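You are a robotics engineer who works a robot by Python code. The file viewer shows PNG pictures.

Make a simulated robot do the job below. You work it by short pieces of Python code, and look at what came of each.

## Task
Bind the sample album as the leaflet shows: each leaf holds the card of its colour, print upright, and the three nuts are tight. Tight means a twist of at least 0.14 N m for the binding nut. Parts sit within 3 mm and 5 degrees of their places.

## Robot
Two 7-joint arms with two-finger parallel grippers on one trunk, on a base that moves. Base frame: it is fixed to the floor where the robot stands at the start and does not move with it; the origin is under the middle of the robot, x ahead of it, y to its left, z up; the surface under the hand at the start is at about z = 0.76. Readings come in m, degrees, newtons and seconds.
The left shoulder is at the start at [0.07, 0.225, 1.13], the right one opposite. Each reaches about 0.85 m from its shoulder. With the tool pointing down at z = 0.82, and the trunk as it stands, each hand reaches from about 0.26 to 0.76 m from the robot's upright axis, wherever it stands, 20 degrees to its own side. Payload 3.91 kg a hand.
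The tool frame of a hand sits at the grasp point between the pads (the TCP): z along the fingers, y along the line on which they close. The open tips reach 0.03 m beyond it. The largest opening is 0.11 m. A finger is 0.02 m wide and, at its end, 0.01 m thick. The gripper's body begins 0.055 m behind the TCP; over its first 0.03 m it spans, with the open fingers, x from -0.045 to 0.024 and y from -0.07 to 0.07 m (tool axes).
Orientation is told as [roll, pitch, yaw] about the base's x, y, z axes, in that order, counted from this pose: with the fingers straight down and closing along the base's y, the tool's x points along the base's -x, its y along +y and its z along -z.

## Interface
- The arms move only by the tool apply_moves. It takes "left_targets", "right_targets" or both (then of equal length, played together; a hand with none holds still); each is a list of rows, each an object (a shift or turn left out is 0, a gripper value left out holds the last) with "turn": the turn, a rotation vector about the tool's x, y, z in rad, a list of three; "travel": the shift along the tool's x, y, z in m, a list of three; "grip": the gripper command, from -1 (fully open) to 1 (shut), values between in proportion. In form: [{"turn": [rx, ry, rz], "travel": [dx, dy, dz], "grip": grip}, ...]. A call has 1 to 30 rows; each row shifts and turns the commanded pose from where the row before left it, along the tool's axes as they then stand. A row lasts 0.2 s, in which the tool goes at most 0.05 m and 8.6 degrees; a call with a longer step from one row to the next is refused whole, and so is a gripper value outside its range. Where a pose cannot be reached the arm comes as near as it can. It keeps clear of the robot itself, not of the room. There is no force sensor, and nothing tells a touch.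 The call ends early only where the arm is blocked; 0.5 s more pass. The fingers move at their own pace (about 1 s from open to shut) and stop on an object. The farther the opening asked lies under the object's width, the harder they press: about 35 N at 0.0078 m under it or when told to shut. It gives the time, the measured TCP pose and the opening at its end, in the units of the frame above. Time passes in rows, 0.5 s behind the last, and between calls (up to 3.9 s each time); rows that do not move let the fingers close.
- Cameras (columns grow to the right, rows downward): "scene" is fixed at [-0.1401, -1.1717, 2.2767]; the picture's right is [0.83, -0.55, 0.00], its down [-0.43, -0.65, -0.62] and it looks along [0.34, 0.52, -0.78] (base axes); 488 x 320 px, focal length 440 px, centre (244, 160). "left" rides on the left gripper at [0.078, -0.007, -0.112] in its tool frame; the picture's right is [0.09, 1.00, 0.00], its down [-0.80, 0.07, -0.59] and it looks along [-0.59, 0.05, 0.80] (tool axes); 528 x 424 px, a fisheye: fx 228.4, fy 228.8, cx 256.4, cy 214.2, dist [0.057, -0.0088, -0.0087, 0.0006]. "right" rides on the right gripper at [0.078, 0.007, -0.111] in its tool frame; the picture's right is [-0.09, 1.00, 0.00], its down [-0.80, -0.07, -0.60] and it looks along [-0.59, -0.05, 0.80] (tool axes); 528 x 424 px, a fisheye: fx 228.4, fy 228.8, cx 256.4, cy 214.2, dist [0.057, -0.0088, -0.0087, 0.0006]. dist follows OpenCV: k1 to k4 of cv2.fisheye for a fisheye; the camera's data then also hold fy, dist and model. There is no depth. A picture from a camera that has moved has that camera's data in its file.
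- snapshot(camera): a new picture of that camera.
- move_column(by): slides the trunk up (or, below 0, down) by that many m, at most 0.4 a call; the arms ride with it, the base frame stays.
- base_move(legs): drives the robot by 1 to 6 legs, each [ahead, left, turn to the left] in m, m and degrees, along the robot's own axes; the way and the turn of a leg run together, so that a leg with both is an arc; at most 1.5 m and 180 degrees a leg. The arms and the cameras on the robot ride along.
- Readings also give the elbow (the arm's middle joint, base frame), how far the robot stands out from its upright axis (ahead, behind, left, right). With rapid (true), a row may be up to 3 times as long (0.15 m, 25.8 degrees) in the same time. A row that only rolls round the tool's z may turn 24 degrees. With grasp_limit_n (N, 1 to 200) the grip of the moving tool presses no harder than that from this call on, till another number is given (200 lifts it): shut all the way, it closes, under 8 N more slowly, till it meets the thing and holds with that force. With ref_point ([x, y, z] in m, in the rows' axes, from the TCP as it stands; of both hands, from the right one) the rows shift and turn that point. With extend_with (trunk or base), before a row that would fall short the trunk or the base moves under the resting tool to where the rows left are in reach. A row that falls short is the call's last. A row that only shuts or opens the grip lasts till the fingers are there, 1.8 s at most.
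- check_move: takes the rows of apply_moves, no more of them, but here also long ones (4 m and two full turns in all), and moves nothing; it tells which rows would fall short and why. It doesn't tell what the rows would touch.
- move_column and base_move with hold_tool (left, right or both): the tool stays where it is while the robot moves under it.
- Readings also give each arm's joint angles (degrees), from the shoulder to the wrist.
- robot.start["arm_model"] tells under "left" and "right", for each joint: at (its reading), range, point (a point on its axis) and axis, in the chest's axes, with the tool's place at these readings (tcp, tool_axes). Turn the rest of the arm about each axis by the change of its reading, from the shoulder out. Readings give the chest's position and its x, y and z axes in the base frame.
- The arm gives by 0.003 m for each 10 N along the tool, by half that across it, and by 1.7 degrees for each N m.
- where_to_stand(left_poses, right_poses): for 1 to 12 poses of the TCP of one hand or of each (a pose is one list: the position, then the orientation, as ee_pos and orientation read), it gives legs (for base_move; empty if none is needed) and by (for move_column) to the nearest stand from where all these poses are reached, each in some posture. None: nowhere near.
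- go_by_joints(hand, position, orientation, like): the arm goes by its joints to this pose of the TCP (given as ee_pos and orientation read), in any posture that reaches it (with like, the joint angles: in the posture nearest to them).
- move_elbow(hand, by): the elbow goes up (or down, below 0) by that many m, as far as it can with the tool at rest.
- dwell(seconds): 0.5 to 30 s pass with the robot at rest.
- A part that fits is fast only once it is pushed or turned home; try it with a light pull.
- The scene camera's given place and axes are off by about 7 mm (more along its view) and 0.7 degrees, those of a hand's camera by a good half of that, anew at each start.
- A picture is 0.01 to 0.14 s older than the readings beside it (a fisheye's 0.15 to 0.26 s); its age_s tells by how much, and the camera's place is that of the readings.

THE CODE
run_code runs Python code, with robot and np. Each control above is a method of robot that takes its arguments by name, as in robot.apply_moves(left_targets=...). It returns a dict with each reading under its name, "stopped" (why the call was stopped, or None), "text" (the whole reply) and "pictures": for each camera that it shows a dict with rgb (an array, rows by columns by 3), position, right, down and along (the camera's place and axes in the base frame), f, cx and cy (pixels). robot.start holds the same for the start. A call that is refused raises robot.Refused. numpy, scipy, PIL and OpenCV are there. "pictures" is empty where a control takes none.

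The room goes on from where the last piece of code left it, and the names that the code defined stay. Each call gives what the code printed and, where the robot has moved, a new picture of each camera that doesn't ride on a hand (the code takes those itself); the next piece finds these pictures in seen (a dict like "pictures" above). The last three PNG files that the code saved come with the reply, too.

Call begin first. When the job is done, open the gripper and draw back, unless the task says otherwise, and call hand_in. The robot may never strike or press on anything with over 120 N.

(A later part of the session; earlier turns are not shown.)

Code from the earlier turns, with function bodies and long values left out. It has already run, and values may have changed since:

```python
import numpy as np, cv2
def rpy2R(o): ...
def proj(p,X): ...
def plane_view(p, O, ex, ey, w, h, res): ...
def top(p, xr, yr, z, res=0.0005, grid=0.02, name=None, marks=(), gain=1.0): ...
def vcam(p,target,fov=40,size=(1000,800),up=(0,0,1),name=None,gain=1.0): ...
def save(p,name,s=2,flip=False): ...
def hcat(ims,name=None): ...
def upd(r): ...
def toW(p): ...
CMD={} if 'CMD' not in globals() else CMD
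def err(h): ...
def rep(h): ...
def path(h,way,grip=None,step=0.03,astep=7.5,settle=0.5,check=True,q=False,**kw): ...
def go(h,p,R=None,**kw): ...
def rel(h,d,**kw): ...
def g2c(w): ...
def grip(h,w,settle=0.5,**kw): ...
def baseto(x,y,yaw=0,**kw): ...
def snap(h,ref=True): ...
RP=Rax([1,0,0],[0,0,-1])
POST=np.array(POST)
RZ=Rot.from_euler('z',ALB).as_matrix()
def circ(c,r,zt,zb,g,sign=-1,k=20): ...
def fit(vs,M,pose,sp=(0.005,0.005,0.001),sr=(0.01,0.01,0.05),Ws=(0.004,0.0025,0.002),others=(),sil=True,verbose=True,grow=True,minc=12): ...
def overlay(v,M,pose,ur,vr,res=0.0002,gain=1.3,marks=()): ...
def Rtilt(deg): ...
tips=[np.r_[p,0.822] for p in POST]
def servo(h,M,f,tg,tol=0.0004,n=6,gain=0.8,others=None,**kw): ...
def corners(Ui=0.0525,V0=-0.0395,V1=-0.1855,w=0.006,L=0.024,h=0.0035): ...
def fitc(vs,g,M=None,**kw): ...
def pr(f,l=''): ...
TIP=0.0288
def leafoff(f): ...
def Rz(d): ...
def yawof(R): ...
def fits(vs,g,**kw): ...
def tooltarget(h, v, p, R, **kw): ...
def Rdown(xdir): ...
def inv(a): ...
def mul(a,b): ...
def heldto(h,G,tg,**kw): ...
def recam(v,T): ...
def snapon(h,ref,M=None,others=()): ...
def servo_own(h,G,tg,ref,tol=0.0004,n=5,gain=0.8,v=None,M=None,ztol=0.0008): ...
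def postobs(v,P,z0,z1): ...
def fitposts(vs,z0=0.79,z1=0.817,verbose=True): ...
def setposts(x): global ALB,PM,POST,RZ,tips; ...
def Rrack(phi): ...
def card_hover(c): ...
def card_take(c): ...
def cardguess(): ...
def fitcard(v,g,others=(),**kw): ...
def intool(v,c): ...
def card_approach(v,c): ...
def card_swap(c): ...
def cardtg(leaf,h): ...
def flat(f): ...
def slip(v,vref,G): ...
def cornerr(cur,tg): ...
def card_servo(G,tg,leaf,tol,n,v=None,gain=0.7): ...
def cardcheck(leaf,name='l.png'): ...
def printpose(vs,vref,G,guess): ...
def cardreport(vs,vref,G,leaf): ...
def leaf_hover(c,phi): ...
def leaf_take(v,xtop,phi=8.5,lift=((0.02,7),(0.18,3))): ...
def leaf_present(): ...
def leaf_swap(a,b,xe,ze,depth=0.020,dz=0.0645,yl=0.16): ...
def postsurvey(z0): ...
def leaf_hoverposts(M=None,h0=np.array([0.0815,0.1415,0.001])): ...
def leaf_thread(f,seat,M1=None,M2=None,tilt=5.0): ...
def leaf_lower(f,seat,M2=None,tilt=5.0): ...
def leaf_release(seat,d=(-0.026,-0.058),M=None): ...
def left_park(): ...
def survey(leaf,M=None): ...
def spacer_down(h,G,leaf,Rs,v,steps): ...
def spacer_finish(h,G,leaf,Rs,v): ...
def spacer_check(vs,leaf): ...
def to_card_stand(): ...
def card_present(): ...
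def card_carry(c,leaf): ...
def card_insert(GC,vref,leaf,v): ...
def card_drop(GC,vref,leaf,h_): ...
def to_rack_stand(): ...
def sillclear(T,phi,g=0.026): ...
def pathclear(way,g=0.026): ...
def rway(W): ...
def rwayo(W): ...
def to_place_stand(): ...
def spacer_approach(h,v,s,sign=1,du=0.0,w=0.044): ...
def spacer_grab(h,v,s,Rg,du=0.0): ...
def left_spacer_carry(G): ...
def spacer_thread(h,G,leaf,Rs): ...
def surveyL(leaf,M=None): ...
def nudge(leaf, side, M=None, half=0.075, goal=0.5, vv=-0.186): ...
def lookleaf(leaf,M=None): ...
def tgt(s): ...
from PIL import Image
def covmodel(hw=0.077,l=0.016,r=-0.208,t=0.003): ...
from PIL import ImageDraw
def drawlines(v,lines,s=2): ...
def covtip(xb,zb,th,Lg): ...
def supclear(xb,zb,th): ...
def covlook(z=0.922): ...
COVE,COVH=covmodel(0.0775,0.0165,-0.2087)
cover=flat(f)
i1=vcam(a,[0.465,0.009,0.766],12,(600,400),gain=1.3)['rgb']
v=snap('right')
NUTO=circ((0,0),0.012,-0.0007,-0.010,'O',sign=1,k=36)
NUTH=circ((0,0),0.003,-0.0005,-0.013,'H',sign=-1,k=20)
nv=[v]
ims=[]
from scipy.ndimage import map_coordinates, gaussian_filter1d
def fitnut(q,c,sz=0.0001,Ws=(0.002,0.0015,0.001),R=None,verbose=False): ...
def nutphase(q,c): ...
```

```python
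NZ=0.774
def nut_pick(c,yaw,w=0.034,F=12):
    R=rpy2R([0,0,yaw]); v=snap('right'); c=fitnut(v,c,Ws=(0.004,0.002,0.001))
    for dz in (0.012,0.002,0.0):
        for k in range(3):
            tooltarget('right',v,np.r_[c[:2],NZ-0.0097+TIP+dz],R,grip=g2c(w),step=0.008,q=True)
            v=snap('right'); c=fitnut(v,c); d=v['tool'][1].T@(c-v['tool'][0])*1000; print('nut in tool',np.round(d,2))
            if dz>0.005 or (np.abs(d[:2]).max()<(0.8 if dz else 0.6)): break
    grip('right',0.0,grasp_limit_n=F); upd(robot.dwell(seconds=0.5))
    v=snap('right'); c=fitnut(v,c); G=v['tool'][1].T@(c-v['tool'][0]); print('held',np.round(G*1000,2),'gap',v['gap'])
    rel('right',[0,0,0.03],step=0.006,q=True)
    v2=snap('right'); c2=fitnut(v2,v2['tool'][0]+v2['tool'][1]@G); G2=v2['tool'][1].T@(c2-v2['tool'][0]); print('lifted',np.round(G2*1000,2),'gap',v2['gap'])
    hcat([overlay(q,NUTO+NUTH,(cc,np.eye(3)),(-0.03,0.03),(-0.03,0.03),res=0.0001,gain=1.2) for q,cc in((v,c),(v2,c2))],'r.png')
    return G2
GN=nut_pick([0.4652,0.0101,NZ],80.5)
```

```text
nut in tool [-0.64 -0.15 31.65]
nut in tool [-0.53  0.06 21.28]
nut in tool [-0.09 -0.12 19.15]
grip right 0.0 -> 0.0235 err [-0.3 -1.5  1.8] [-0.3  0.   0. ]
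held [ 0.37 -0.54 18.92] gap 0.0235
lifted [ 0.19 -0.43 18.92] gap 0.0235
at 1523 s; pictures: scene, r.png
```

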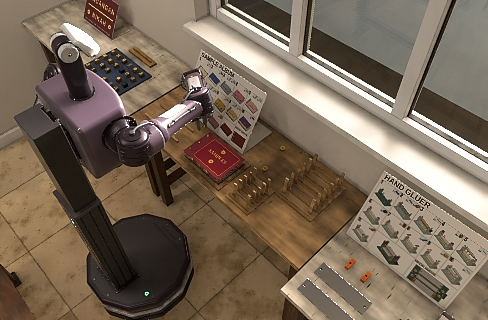

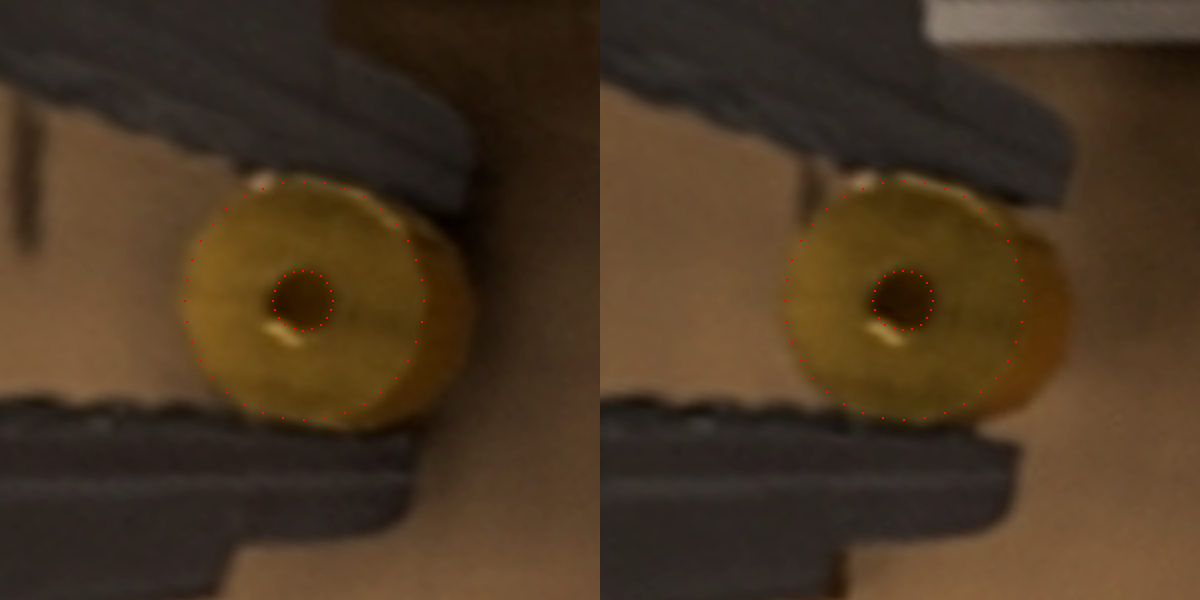

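```python
path('right',[([0.455,0.0,0.88],[0,0,85]),(np.r_[POST[0],0.885],[0,0,130]),(np.r_[POST[0],0.885],[0,0,180])])
go('left',[0.255,-0.045,0.812],RZ@RP)
def yawrange(h='right'):
    out=[]
    for sg in (1,-1):
        r=robot.check_move(**{h+'_targets':[{'turn':[0,0,sg*np.radians(8)]}]*24}); out.append(r['text'][:260])
    return out
print(yawrange())
v=snap('right'); a=snap('left'); save(v,'l.png',2,True); vcam(a,[0.40,-0.062,0.83],30,(900,600),name='r.png',gain=1.2)
```

```text
R [ 0.4427 -0.0615  0.885 ] err [ 0.4 -1.4  0.7] deg [ 0.   0.2 -0.3] q [ 104    7 -128   86  -55   16  -10] gap 0.0235
L [ 0.255 -0.045  0.812] err [-0.2  0.3 -0.7] deg [-0.   0.3  0.3] q [-25   2 -61  82  66  28 100] gap 0.008
['every row is in reach', 'right hand would fall short: row 23, 24 (row 23: joint 3, 7 at its end (1 is at the shoulder); short by 0.001 m and 7.0 degrees; another posture of the arm reaches the last pose; with extend_with the robot looks for a place from which the rows are in reach)']
at 1530 s; pictures: scene, l.png, r.png
```

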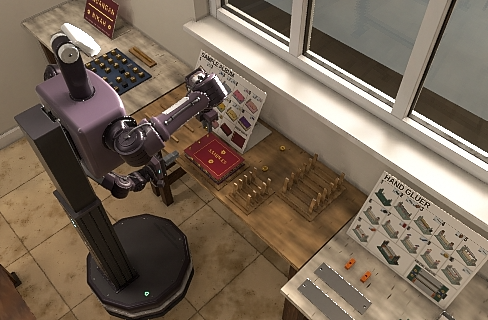

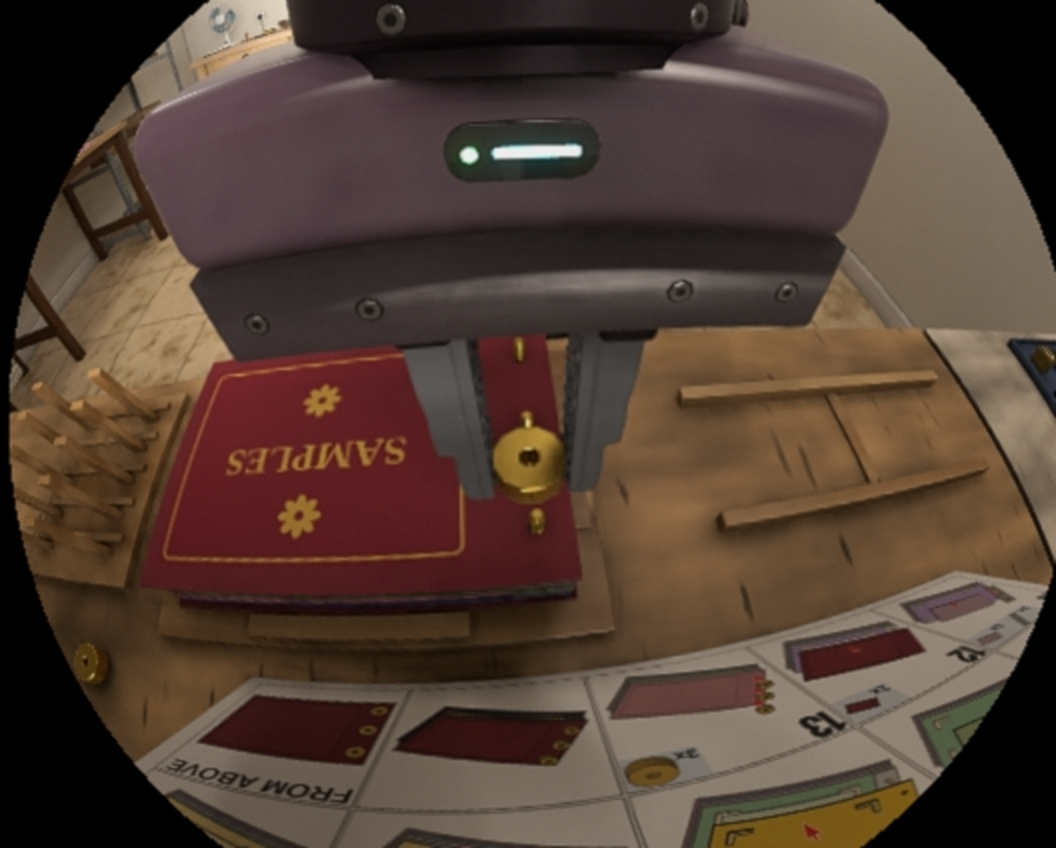

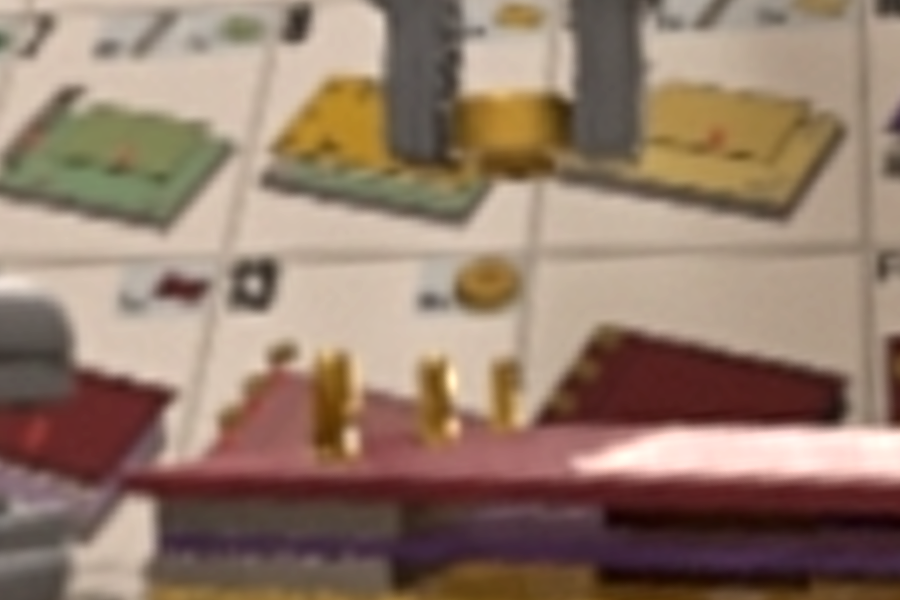

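```python
TIPC=circ((0,0),0.0024,0,-0.001,'T',sign=1,k=20)
def snapc():
    v=snap('right'); ff=fit([v],COVE,cover,sp=(0.0015,0.0015,0.001),sr=(0.002,0.002,0.003),Ws=(0.0025,0.0015),verbose=False,grow=False)
    q=recam(v,mul(cover,inv(ff))); q['dleaf']=(q['position']-v['position'])*1000; return q
tv=[]
for yw in (180,135,90):
    go('right',np.r_[POST[0],0.880],[0,0,yw],q=True); tv.append(snapc()); print(tv[-1]['nref'],np.round(tv[-1]['dleaf'],2))
hcat([overlay(q,TIPC,(np.r_[POST[0],0.822],np.eye(3)),(-0.015,0.015),(-0.015,0.015),res=0.00006,gain=1.3) for q in tv],'r.png')
hcat([overlay(q,COVE,cover,(-0.09,0.09),(-0.225,0.03),res=0.0004,gain=1.3,marks=tips) for q in (tv[0],tv[2])],'l.png')
```

```text
29 [-0.23 -0.45 -0.11]
26 [-1.51  0.25 -1.18]
11 [-0.52 -0.06 -0.85]
at 1535 s; pictures: scene, r.png, l.png
```

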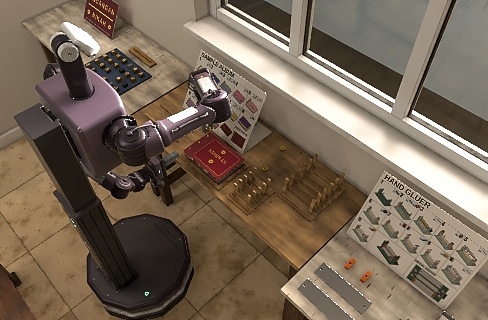

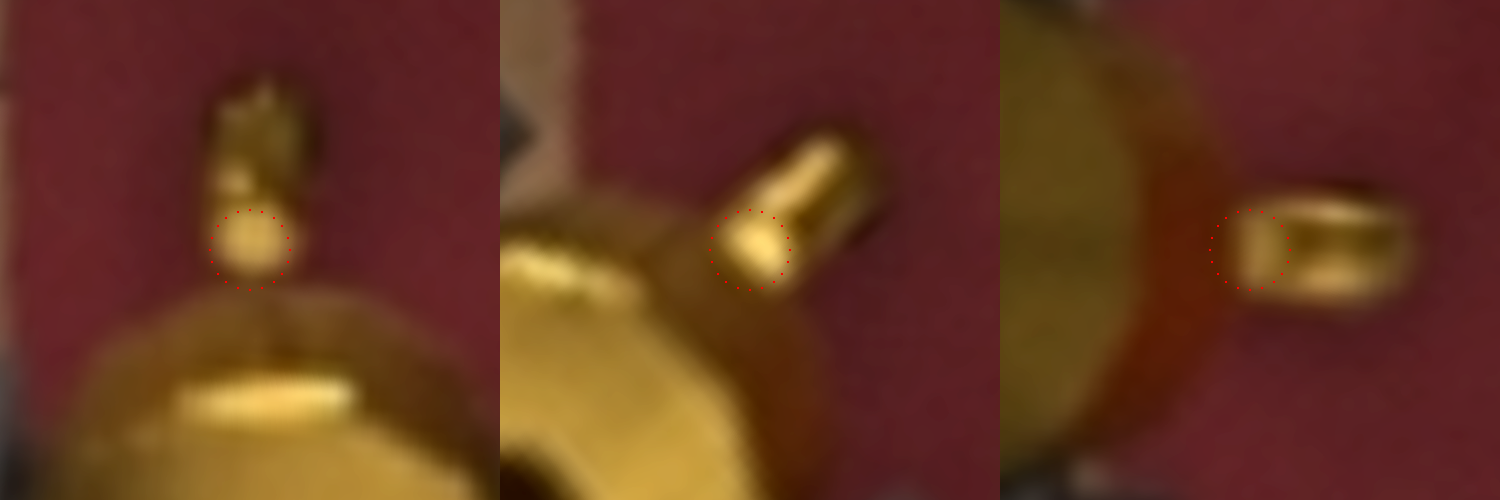

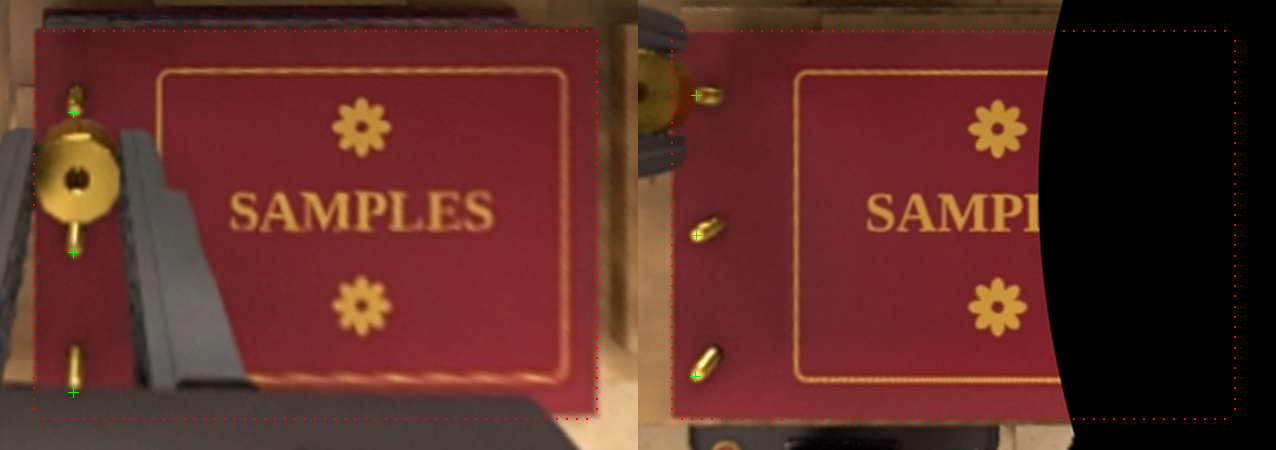

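```python
PT=POST.copy(); PT[0]+=[0,-0.0002]
def nutpose(v): return v['tool'][0]+v['tool'][1]@GN
def side(k,z=0.825,w=0.05,h=0.045,res=0.00012,q=None):
    a=snap('left') if q is None else q; im=Image.fromarray(np.clip(plane_view(a,np.r_[PT[k],z],[0,-1,0],[0,0,-1],w,h,res)*1.2,0,255).astype('uint8')); D=ImageDraw.Draw(im)
    for zz in np.arange(0.805,0.846,0.005):
        r=(z-zz)/res+im.height/2; D.line([(0,r),(8,r)],fill=(0,255,255)); D.text((10,r-5),'%.3f'%zz,fill=(0,255,255))
    D.line([(im.width/2,0),(im.width/2,12)],fill=(0,255,255)); return im
def nut_servo(k,ztop,yaw,tol=0.0004,n=5,v=None,gain=0.7,sn=None):
    sn=sn or (lambda:snap('right')); v=v or sn(); tg=np.r_[PT[k],ztop]; R=rpy2R([0,0,yaw])
    for i in range(n):
        e=nutpose(v)-tg
        if i>0 and np.abs(e[:2]).max()<tol and abs(e[2])<0.001: break
        g=gain if np.abs(e[:2]).max()<0.002 else 1
        go('right',CMD['right'][0]-e*[g,g,1],R,step=0.005,q=True,check=False); v=sn()
        print(' n',v['nref'],'off',np.round((nutpose(v)-tg)*1000,2),'tilt',np.round(np.degrees(v['tool'][1][:2,2]),2),'err',np.round(err('right')[0],1))
    return v
go('right',np.r_[POST[0],0.870],[0,0,180],q=True)
v=snap('right'); c=fitnut(v,nutpose(v)); print(np.round(v['tool'][1].T@(c-v['tool'][0])*1000,2))
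v=nut_servo(0,0.8365,180,v=v); ims=[side(0)]; print(snapc()['dleaf'])
hcat(ims,'r.png'); save(v,'l.png',2,True)
```

```text
[ 0.13 -0.62 18.91]
 n 25 off [-0.25 -0.59 -0.05] tilt [ 0.01 -0.08] err [ 0.5 -1.2  0.8]
 n 24 off [0.5  0.04 0.43] tilt [-0.02 -0.11] err [ 1.5 -0.7  1.6]
 n 23 off [-0.09 -0.17 -0.56] tilt [-0.   -0.09] err [-0.  -0.9  0.3]
[-0.3536 -0.3601 -0.2452]
at 1542 s; pictures: scene, r.png, l.png
```

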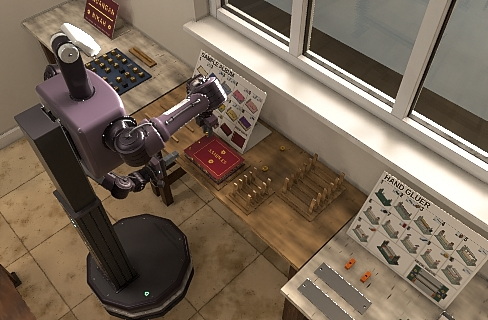

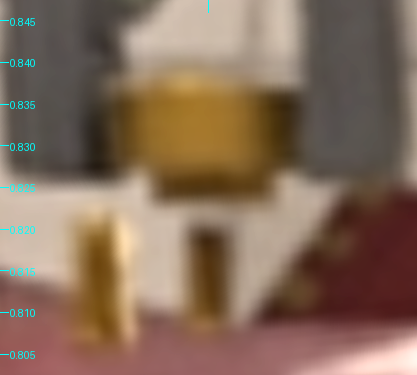

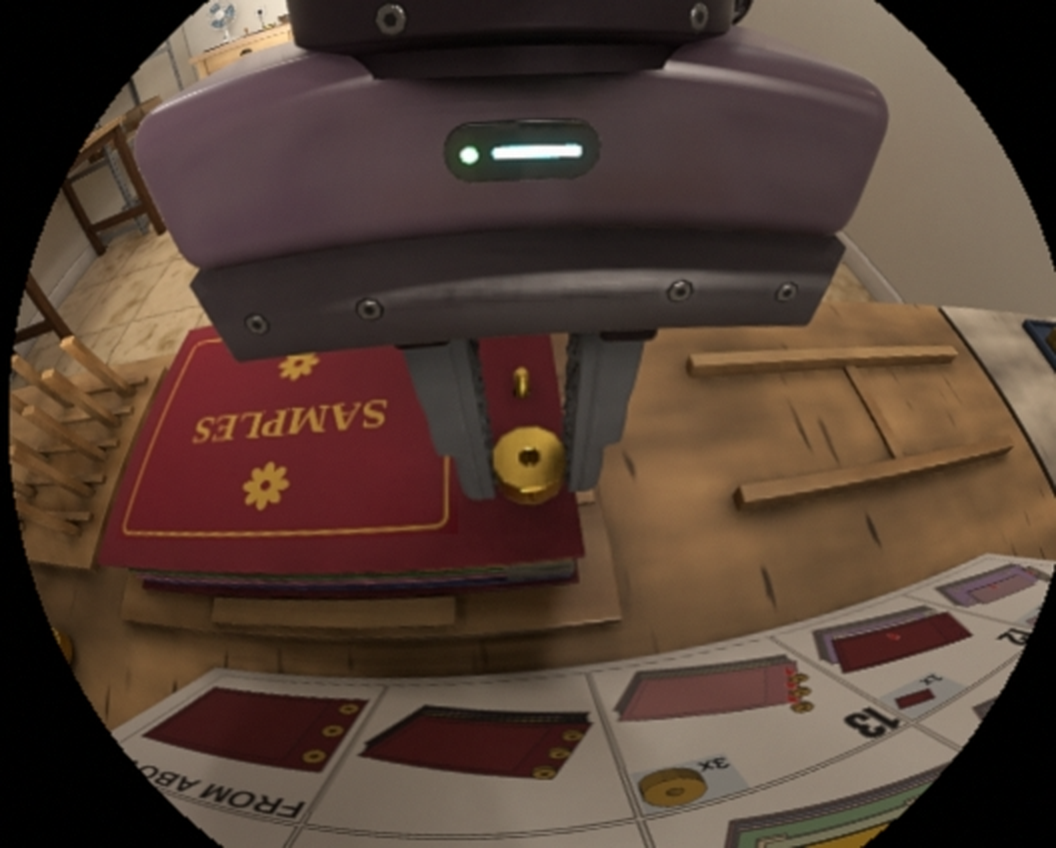

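```python
PT[0]+=[0,0.0003]
ims=[]
for z in (0.8342,0.8325,0.8310,0.8295):
    v=nut_servo(0,z,180,v=v,n=1,gain=0.6); c=fitnut(v,nutpose(v)); print('   z %.4f cmd %.4f in tool'%(nutpose(v)[2],CMD['right'][0][2]),np.round(v['tool'][1].T@(c-v['tool'][0])*1000,2)); ims.append(side(0))
    if nutpose(v)[2]-z>0.0011: break
hcat(ims,'r.png')
```

```text
n 24 off [ 0.64 -0.57 -0.07] tilt [ 0.01 -0.09] err [ 1.6 -2.3  0.4]
   z 0.8341 cmd 0.8521 in tool [ 0.15 -0.59 18.91]
 n 25 off [ 0.07 -0.64  0.88] tilt [ 0.01 -0.06] err [ 1.6 -2.6  1.2]
   z 0.8334 cmd 0.8505 in tool [ 0.13 -0.59 18.91]
 n 25 off [ 0.15  0.41 -0.03] tilt [-0.09 -0.09] err [ 0.6 -1.1  1.8]
   z 0.8310 cmd 0.8481 in tool [ 0.14 -0.64 18.91]
 n 23 off [-0.33  0.25 -0.36] tilt [-0.13 -0.1 ] err [ 2.3 -1.2  1.1]
   z 0.8291 cmd 0.8467 in tool [ 0.16 -0.66 18.91]
at 1546 s; pictures: scene, r.png
```

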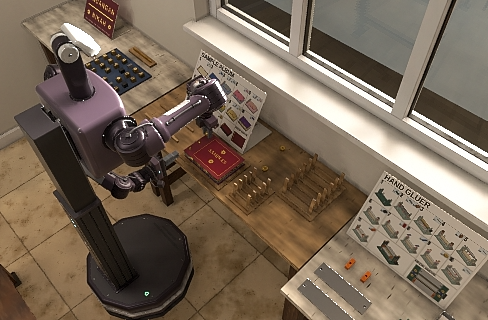

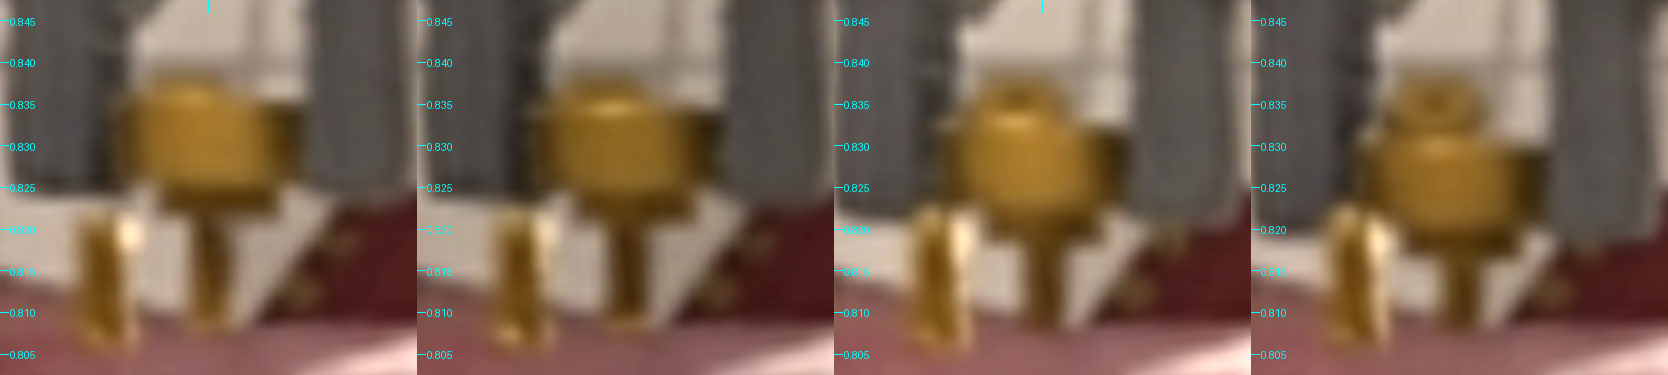

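```python
ims=[]
for z in (0.8278,0.8262,0.8246,0.823):
    v=nut_servo(0,z,180,v=v,n=1,gain=0.4); c=fitnut(v,nutpose(v)); print('   z %.4f cmd %.4f in tool'%(nutpose(v)[2],CMD['right'][0][2]),np.round(v['tool'][1].T@(c-v['tool'][0])*1000,2)); ims.append(side(0))
    if nutpose(v)[2]-z>0.0009: break
hcat(ims,'r.png')
```

```text
n 18 off [-0.22  0.64 -0.48] tilt [-0.08 -0.11] err [-0.1 -0.8 -0.1]
   z 0.8273 cmd 0.8453 in tool [ 0.03 -0.61 18.91]
 n 21 off [ 0.02  0.   -0.25] tilt [-0.09  0.  ] err [ 1.6 -1.8  1.2]
   z 0.8260 cmd 0.8442 in tool [ 0.3  -0.63 18.91]
 n 22 off [ 0.   -0.01  1.43] tilt [-0.04 -0.01] err [ 1.6 -1.8  2.6]
   z 0.8260 cmd 0.8428 in tool [ 0.29 -0.6  18.91]
at 1549 s; pictures: scene, r.png
```

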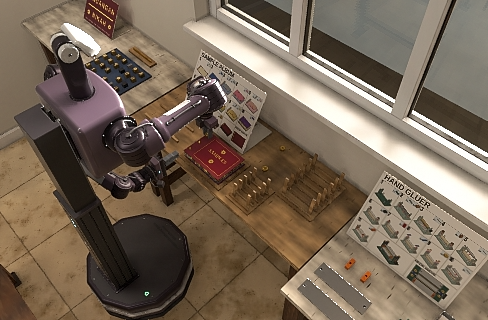

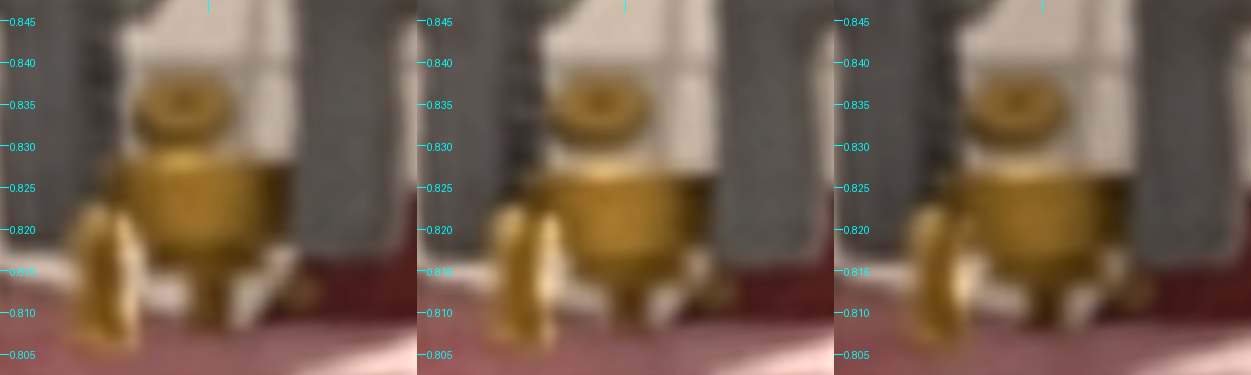

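```python
YAW=[180.0]
def twist(dyaw,dz=0.0,astep=7.5,**kw):
    p=CMD['right'][0].copy(); n=int(np.ceil(abs(dyaw)/60)); y0=YAW[0]
    path('right',[(p+[0,0,dz*(i+1)/n],rpy2R([0,0,y0+dyaw*(i+1)/n])) for i in range(n)],astep=astep,q=True,**kw); YAW[0]=y0+dyaw
def nutstate(k):
    v=snap('right'); c=fitnut(v,nutpose(v)); ph=nutphase(v,c); e=err('right')
    print('yaw %.0f n%d'%(YAW[0],v['nref']),'nut off',np.round((c[:2]-PT[k])*1000,2),'z %.4f'%c[2],'in tool',np.round(v['tool'][1].T@(c-v['tool'][0])*1000,2),'gap %.4f'%v['gap'],'phase-yaw %.1f (%.2f)'%((ph[0]-YAW[0]+15)%30-15,ph[1]),'err',np.round(e[0],1),np.round(e[1],2))
    return v,c
ims=[]
v,c=nutstate(0)
for d in (-45,-45,-45,-40):
    twist(d,astep=5); v,c=nutstate(0); ims.append(side(0))
hcat(ims,'r.png'); save(v,'l.png',2,True)
```

```text
yaw 180 n22 nut off [0.11 0.19] z 0.8260 in tool [ 0.3  -0.64 18.91] gap 0.0233 phase-yaw -3.8 (0.09) err [ 1.6 -1.8  2.6] [ 0.   0.  -0.1]
yaw 135 n22 nut off [0.15 0.51] z 0.8262 in tool [-0.27 -0.54 18.91] gap 0.0226 phase-yaw -5.7 (0.11) err [ 2.1 -1.5  2.4] [-0.   -0.28 -0.1 ]
yaw 90 n5 nut off [0.57 0.64] z 0.8261 in tool [-0.34 -0.62 18.92] gap 0.0226 phase-yaw -8.5 (0.15) err [ 2.1 -1.8  1.8] [ 0.3 -0.2 -0.1]
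yaw 45 n5 nut off [1.43 0.42] z 0.8253 in tool [-0.67 -0.53 18.91] gap 0.0226 phase-yaw -8.5 (0.10) err [ 2.1 -2.   1.7] [ 0.07 -0.35  0.2 ]
yaw 5 n12 nut off [2.08 0.14] z 0.8253 in tool [-1.07 -0.3  18.92] gap 0.0226 phase-yaw -7.6 (0.08) err [ 2.3 -2.3  1.5] [-0.07 -0.31 -0.2 ]
at 1559 s; pictures: scene, r.png, l.png
```

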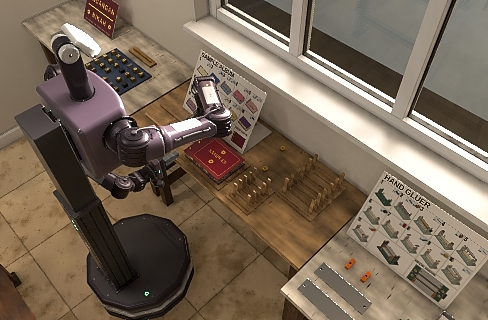

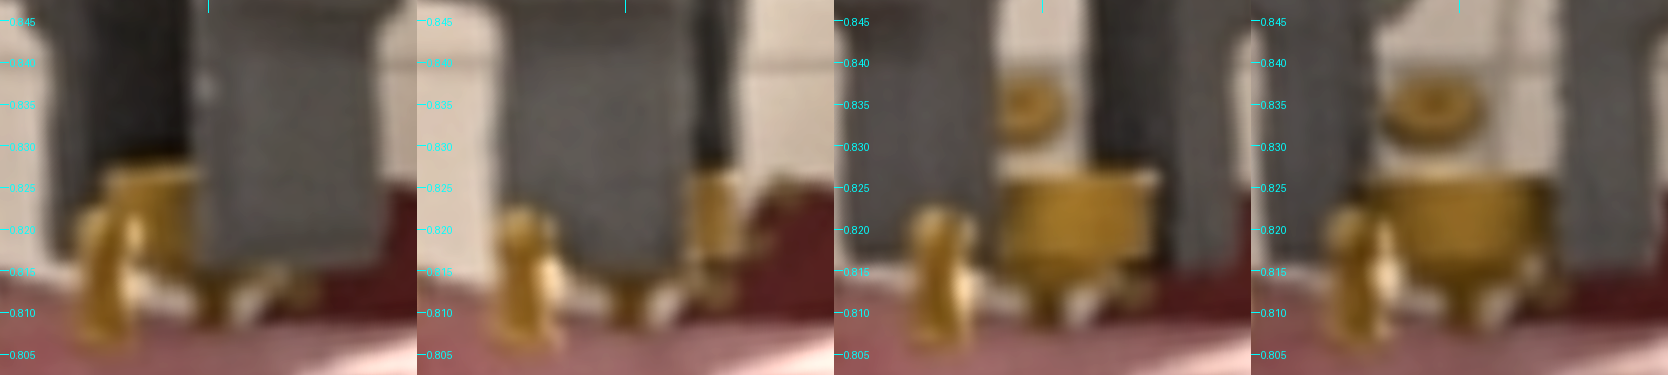

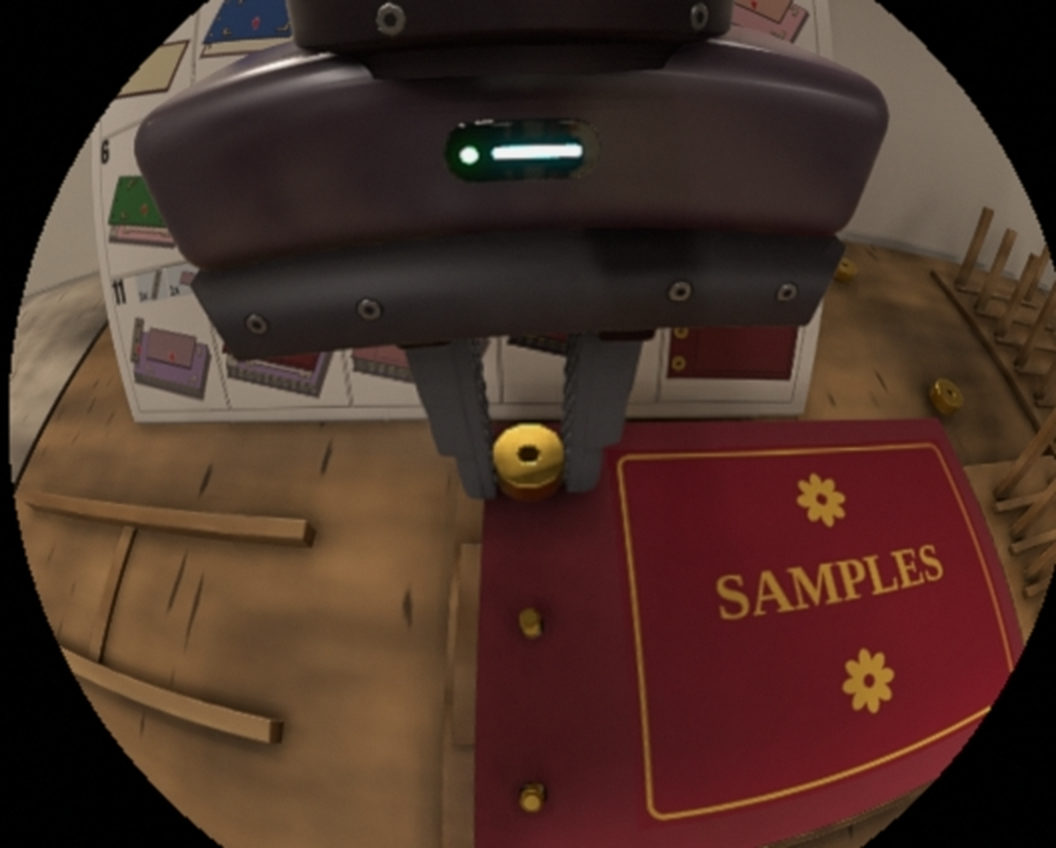

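```python
def nutview(k,z):
    v=snap('right'); c=fitnut(v,np.r_[PT[k],z],Ws=(0.003,0.002,0.001)); return v,c
def nuttri(obs):
    # rays through the fitted centres
    A=np.zeros((3,3)); b=np.zeros(3)
    for v,c in obs:
        d=c-v['position']; d/=np.linalg.norm(d); M=np.eye(3)-np.outer(d,d); A+=M; b+=M@v['position']
    return np.linalg.solve(A,b)
grip('right',0.033); rel('right',[0,0,0.0015],q=True)
obs=[]; ims=[]
for d in (0,85,90,90,65):
    if d: twist(d)
    v,c=nutview(0,0.8255); obs.append((v,c)); ph=nutphase(v,c)
    print('yaw',YAW[0],'n',v['nref'],'c',np.round((c[:2]-PT[0])*1000,2),'tool',np.round((v['tool'][0]-np.r_[PT[0],0.8255])*1000,2),'cmd',np.round((CMD['right'][0]-np.r_[PT[0],0.8255])*1000,2),'phase %.1f %.2f'%ph,'q',np.round(robot.start and np.array(v.get('q',0))))
    if d in (0,90): ims.append(side(0))
X=nuttri(obs); print(X,(X[:2]-PT[0])*1000); rep('right')
hcat(ims,'r.png'); save(v,'l.png',2,True)
```

```text
grip right 0.033 -> 0.0328 err [ 1.6 -1.1  2.3] [-0.2 -0.2  0.4]
yaw 5.0 n 13 c [2.19 0.18] tool [-0.5   0.86 20.61] cmd [-0.86  1.64 18.85] phase 27.5 0.12 q 0
yaw 90.0 n 6 c [0.58 0.71] tool [-0.07  0.34 20.67] cmd [-0.86  1.64 18.85] phase 28.7 0.14 q 0
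yaw 180.0 n 22 c [-0.5  -0.07] tool [ 0.54  1.03 20.61] cmd [-0.86  1.64 18.85] phase 28.9 0.12 q 0
yaw 270.0 n 9 c [ 0.31 -1.28] tool [-0.24  0.97 20.32] cmd [-0.86  1.64 18.85] phase 28.1 0.11 q 0
yaw 335.0 n 12 c [ 1.51 -0.92] tool [ 0.21  0.43 21.51] cmd [-0.86  1.64 18.85] phase 27.4 0.11 q 0
[ 0.4432 -0.0615  0.8274] [ 0.5713 -0.1673]
R [ 0.4418 -0.0597  0.8443] err [ 2.2 -1.4  2.8] deg [-0.   0.2  0.1] q [ 103    3 -135   84  -47   17 -163] gap 0.0328
at 1575 s; pictures: scene, r.png, l.png
```

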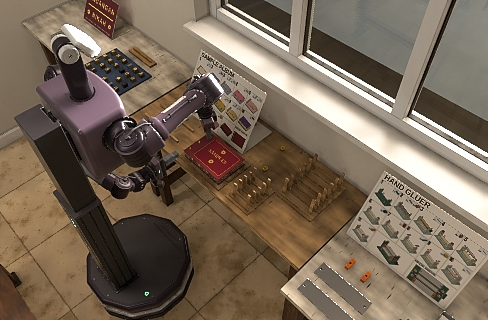

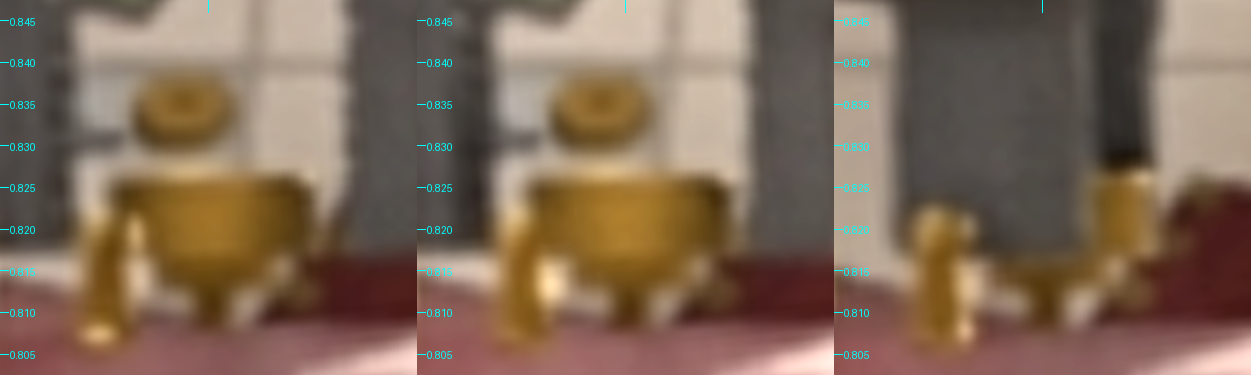

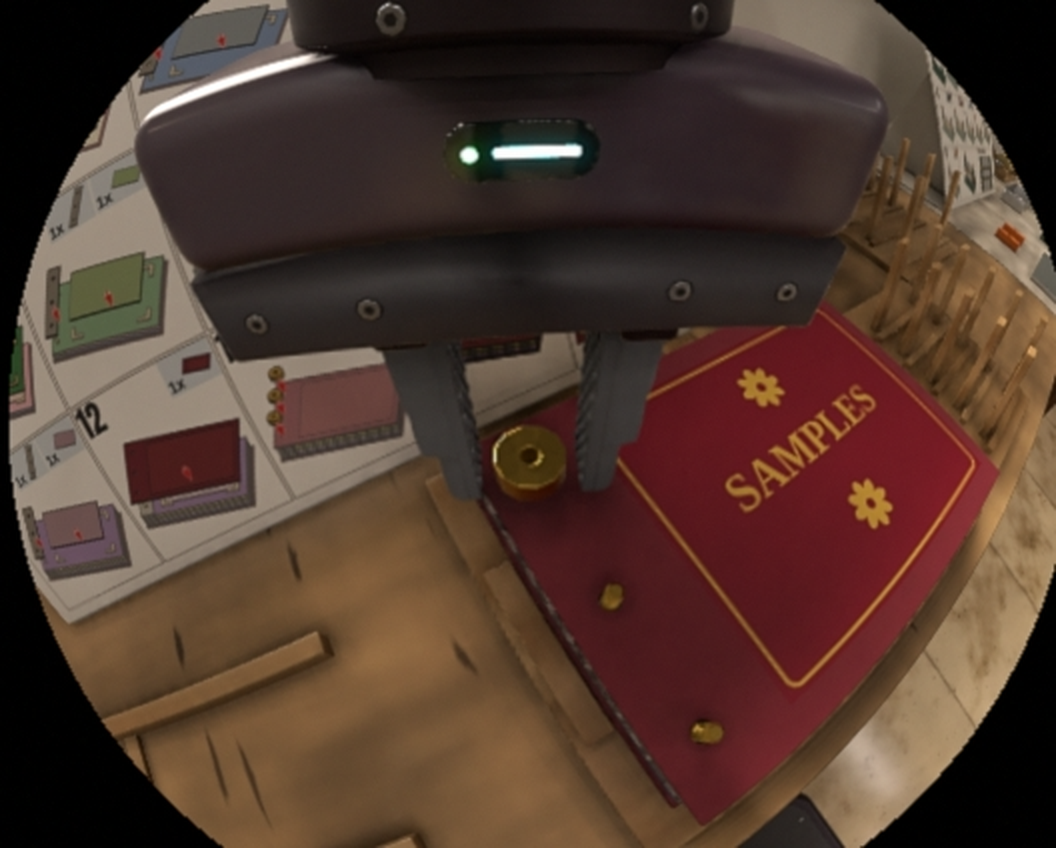

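```python
def recentre(k,obs,X,ztcp):
    T=np.mean([v['tool'][0] for v,c in obs],0); d=np.r_[X[:2]-T[:2],ztcp-T[2]]
    go('right',CMD['right'][0]+d,rpy2R([0,0,YAW[0]]),step=0.003,q=True,check=False); return d
def backswing(k,zg,y1=335,stops=(95,185,275)):
    grip('right',0.033); rel('right',[0,0,0.001],q=True); obs=[]; im=None
    for y in (YAW[0],)+tuple(s for s in stops if s>YAW[0]+20)+(y1,):
        if y!=YAW[0]: twist(y-YAW[0])
        obs.append(nutview(k,zg))
        if y==185: im=side(k)
    X=nuttri(obs); ph=np.angle(sum(a*np.exp(1j*np.radians(12*p)) for p,a in (nutphase(v,c) for v,c in obs)))*180/np.pi/12%30
    print('nut at',np.round((X[:2]-PT[k])*1000,2),'top %.4f'%X[2],'phase %.1f'%ph); return obs,X,im
print(recentre(0,obs,X,X[2]+0.0185)*1000)
grip('right',0.0,grasp_limit_n=12); upd(robot.dwell(seconds=0.5))
GN=np.array([0.,-0.0005,0.0185]); v,c=nutstate(0)
rel('right',[0,0,-0.001],q=True,check=False)
for d in (-150,-90,-90):
    twist(d,d/360*0.001); v,c=nutstate(0)
obs,X,im=backswing(0,0.8265)
im.save('r.png'); save(obs[-1][0],'l.png',2,True)
```

```text
[ 0.5832 -0.8941 -0.3521]
grip right 0.0 -> 0.0241 err [ 1.3 -0.3  0.8] [ 0.  -0.1  0. ]
yaw 335 n12 nut off [0.64 0.03] z 0.8273 in tool [-0.39 -0.38 18.49] gap 0.0241 phase-yaw -7.2 (0.11) err [ 1.3 -0.3  0.8] [ 0.05 -0.13  0.  ]
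yaw 185 n22 nut off [0.89 0.08] z 0.8263 in tool [ 0.54 -0.57 18.49] gap 0.0228 phase-yaw 6.5 (0.12) err [ 2.  -1.4  2.1] [0.08 0.21 0.1 ]
yaw 95 n5 nut off [ 1.19 -0.28] z 0.8260 in tool [ 0.37 -0.5  18.49] gap 0.0228 phase-yaw 4.3 (0.06) err [ 3.2 -0.8  0.8] [0.3  0.03 0.3 ]
yaw 5 n12 nut off [1.52 0.29] z 0.8257 in tool [ 0.18 -0.3  18.49] gap 0.0228 phase-yaw 7.5 (0.10) err [ 3.4 -1.1  0.8] [-0.08 -0.21 -0.  ]
grip right 0.033 -> 0.033 err [ 0.2 -1.   3.1] [ 0.  -0.1  0.2]
nut at [ 0.58 -0.23] top 0.8265 phase 12.4
at 1606 s; pictures: scene, r.png, l.png
```

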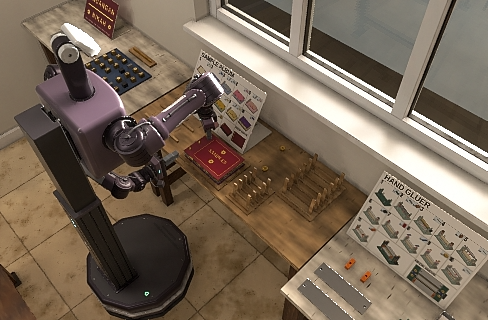

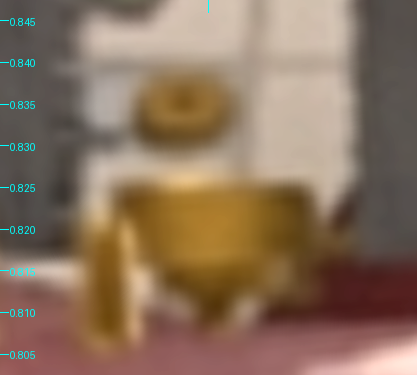

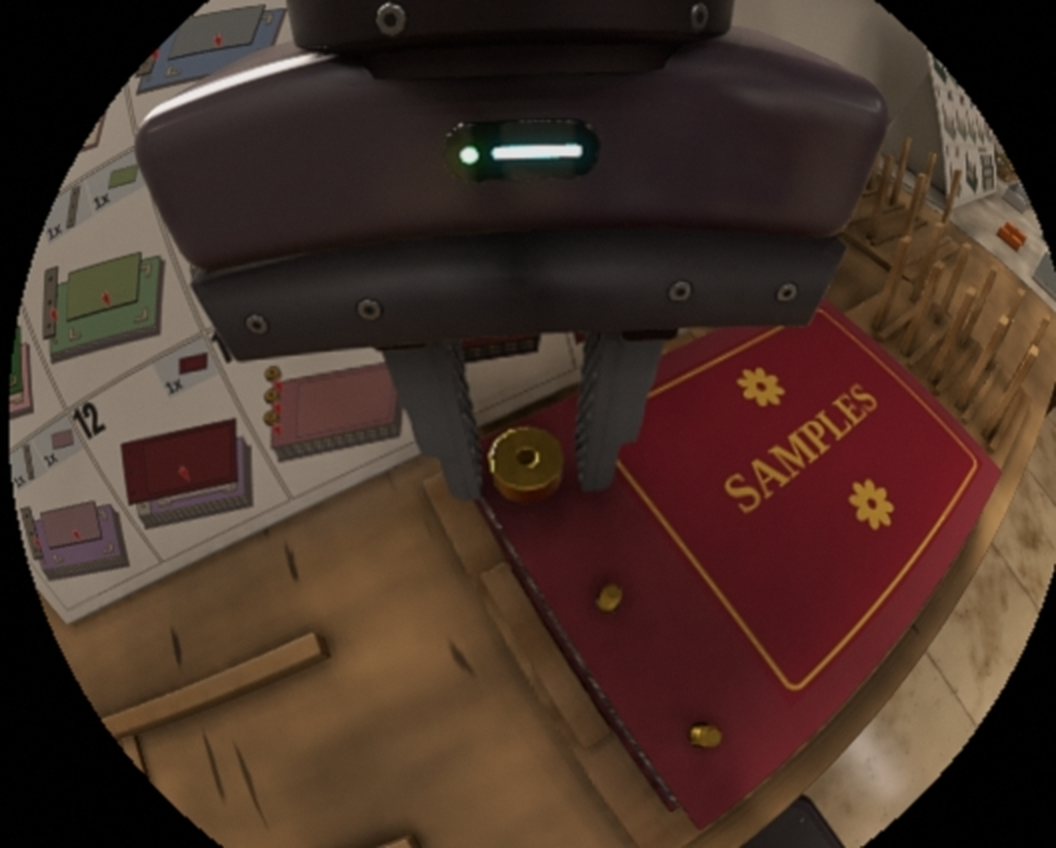

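```python
def stroke(k,obs,X,F=12,y1=5,pre=0.0005,chk=(185,)):
    recentre(k,obs,X,X[2]+0.0185)
    grip('right',0.0,grasp_limit_n=F); upd(robot.dwell(seconds=0.5))
    if pre: rel('right',[0,0,-pre],q=True,check=False)
    for y in tuple(c for c in chk if c<YAW[0]-1)+(y1,):
        d=y-YAW[0]; twist(d,d/360*0.001); v,c=nutstate(k)
    return X[2]-0.0009
twist(320-YAW[0])
for i in range(3):
    zg=stroke(0,obs,X)
    obs,X,im=backswing(0,zg,y1=320,stops=(185,))
im.save('r.png'); save(obs[-1][0],'l.png',2,True)
```

```text
grip right 0.0 -> 0.0231 err [ 1.9 -1.1  2.8] [-0.2  0.1  0.2]
yaw 185 n22 nut off [ 2.16 -0.46] z 0.8266 in tool [ 1.38 -0.39 18.49] gap 0.0224 phase-yaw -6.7 (0.10) err [ 1.5 -0.8  3.2] [-0.11  0.09 -0.1 ]
yaw 5 n12 nut off [ 0.27 -0.46] z 0.8259 in tool [ 0.9  -0.35 18.49] gap 0.0224 phase-yaw -8.7 (0.09) err [ 1.6 -1.6  4.1] [-0.07 -0.31  0.1 ]
grip right 0.033 -> 0.0327 err [ 1.1 -0.8  3.9] [-0.1 -0.2  0.1]
nut at [ 0.55 -0.44] top 0.8255 phase 27.5
grip right 0.0 -> 0.0227 err [ 0.4 -1.1  1.5] [-0.2  0.1  0.2]
yaw 185 n21 nut off [-0.09 -0.48] z 0.8246 in tool [-1.09 -0.75 18.5 ] gap 0.0227 phase-yaw 7.7 (0.08) err [ 1.3 -1.4  2.8] [-0.01  0.1  -0.2 ]
yaw 5 n12 nut off [ 1.47 -0.82] z 0.8239 in tool [-0.92 -0.34 18.49] gap 0.0228 phase-yaw 7.9 (0.15) err [ 0.9 -1.6  4. ] [ 0.31 -0.07  0.3 ]
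grip right 0.033 -> 0.0326 err [-0.6 -2.9  4.9] [0.3 0.  0.3]
nut at [ 0.81 -0.78] top 0.8248 phase 13.6
grip right 0.0 -> 0.0226 err [ 0.2 -0.8  5.6] [-0.2  0.1 -0.2]
yaw 185 n19 nut off [ 0.28 -0.6 ] z 0.8241 in tool [-0.3 -0.8 18.5] gap 0.0226 phase-yaw -6.3 (0.11) err [ 0.1 -1.   6.1] [ 0.19  0.12 -0.  ]
yaw 5 n12 nut off [ 1.1  -0.67] z 0.8235 in tool [ 0.16 -0.36 18.49] gap 0.0236 phase-yaw 3.7 (0.11) err [ 1.3 -1.7  4.8] [-0.01  0.1   0.2 ]
grip right 0.033 -> 0.0332 err [ 0.4 -1.   4.6] [0.1 0.2 0.2]
nut at [ 0.48 -0.86] top 0.8239 phase 8.3
at 1688 s; pictures: scene, r.png, l.png
```

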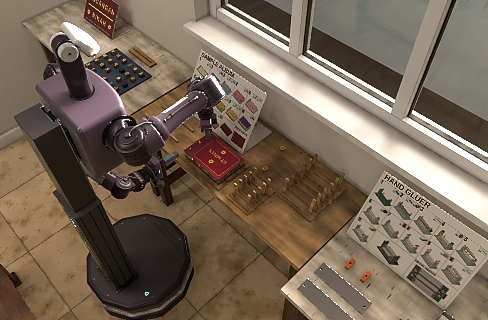

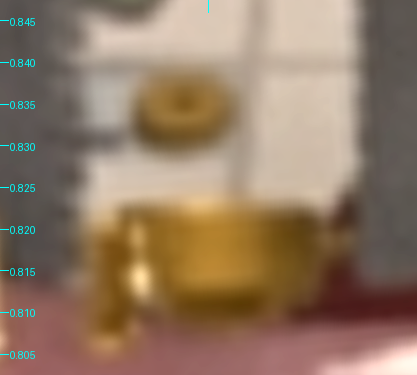

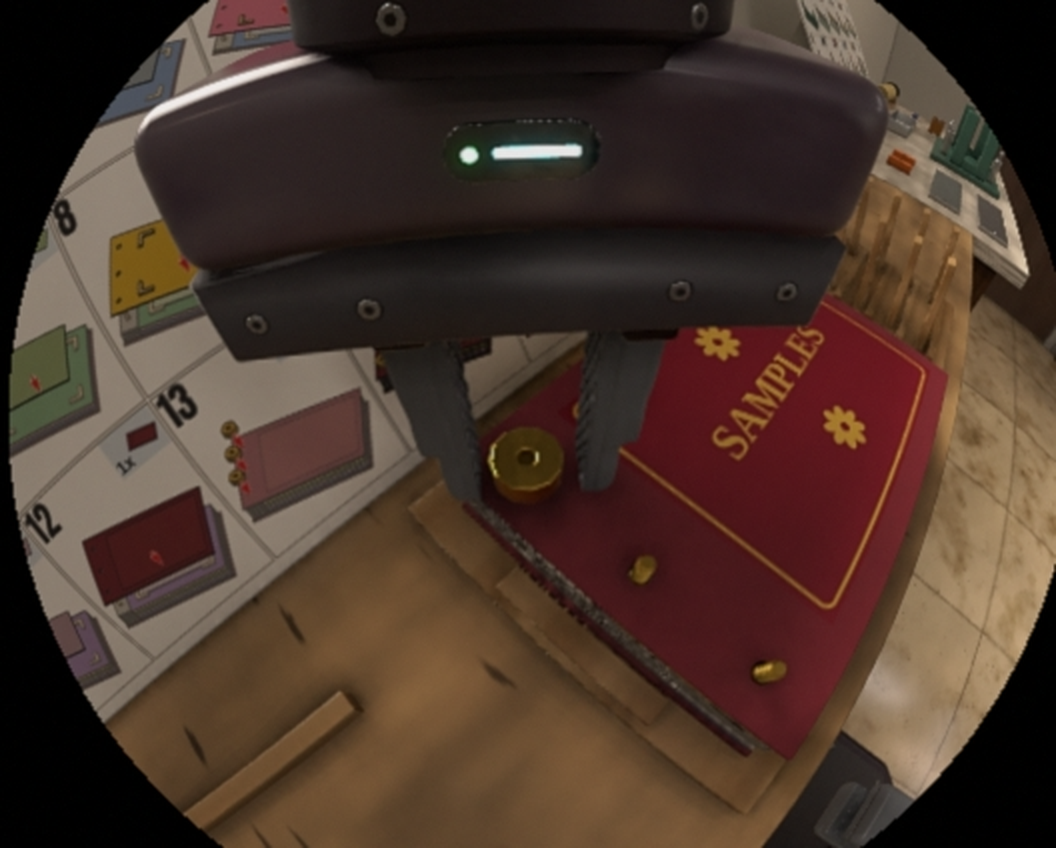

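```python
twist(195-YAW[0]); recentre(0,obs,X,X[2]+0.0185)
def yawvis(v):
    ff=fit([v],COVE,cover,sp=(0.002,0.002,0.001),sr=(0.002,0.002,0.02),Ws=(0.0025,0.0015),verbose=False,grow=False); return ff
def st(k):
    v=snap('right'); c=fitnut(v,np.r_[PT[k],X[2]],Ws=(0.003,0.002,0.001)); ph=nutphase(v,c); e=err('right')
    yv=np.degrees(np.arctan2(-v['tool'][1][1,0],-v['tool'][1][0,0]))%360
    print('yaw %.0f vis-cmd %.2f n%d'%(YAW[0],(yv-YAW[0]+180)%360-180,v['nref']),'nut',np.round((c[:2]-PT[k])*1000,2),'gap %.1f'%(v['gap']*1000),'phase %.1f (%.2f)'%ph,'err',np.round(e[1],2)); return v
v=st(0)
grip('right',0.0,grasp_limit_n=12); upd(robot.dwell(seconds=0.5)); v=st(0)
ims=[]
for i in range(6):
    twist(-7,astep=3.5); v=st(0)
grip('right',0.033); v=st(0)
ff=yawvis(v); leafoff(ff); save(v,'l.png',2,True)
```

```text
yaw 195 vis-cmd 0.15 n20 nut [ 0.72 -0.73] gap 33.2 phase 9.5 (0.10) err [ 0.17  0.15 -0.  ]
grip right 0.0 -> 0.0227 err [ 0.5 -1.1  5.2] [0. 0. 0.]
yaw 195 vis-cmd 0.14 n21 nut [ 0.93 -1.17] gap 22.7 phase 6.8 (0.12) err [0. 0. 0.]
yaw 188 vis-cmd 0.56 n22 nut [ 0.89 -0.5 ] gap 23.4 phase 8.6 (0.14) err [-0.03  0.2   0.5 ]
yaw 181 vis-cmd 0.32 n22 nut [ 1.04 -0.44] gap 24.0 phase 7.4 (0.15) err [-0.   0.2  0.2]
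yaw 174 vis-cmd 0.45 n20 nut [ 1.   -0.43] gap 24.0 phase 7.1 (0.14) err [-0.2   0.02  0.5 ]
yaw 167 vis-cmd 0.39 n19 nut [ 1.7  -0.49] gap 24.1 phase 6.6 (0.12) err [-0.25  0.26  0.2 ]
yaw 160 vis-cmd 0.33 n20 nut [ 2.22 -0.32] gap 23.6 phase 6.6 (0.09) err [0.  0.  0.4]
yaw 153 vis-cmd 0.35 n20 nut [ 2.06 -0.12] gap 22.8 phase 7.4 (0.10) err [-0.04  0.13  0.3 ]
grip right 0.033 -> 0.0329 err [ 1.6 -1.6  5.8] [-0.   0.1  0.3]
yaw 153 vis-cmd 0.36 n20 nut [ 1.69 -0.63] gap 32.9 phase 6.9 (0.10) err [-0.04  0.13  0.3 ]
  holes [ 2.  -0.7] centre [ 1.6 -0.7] free [ 1.2 -0.7] z 0.8083 rot [-0.03 -0.18 -0.21]
at 1706 s; pictures: scene, l.png
```

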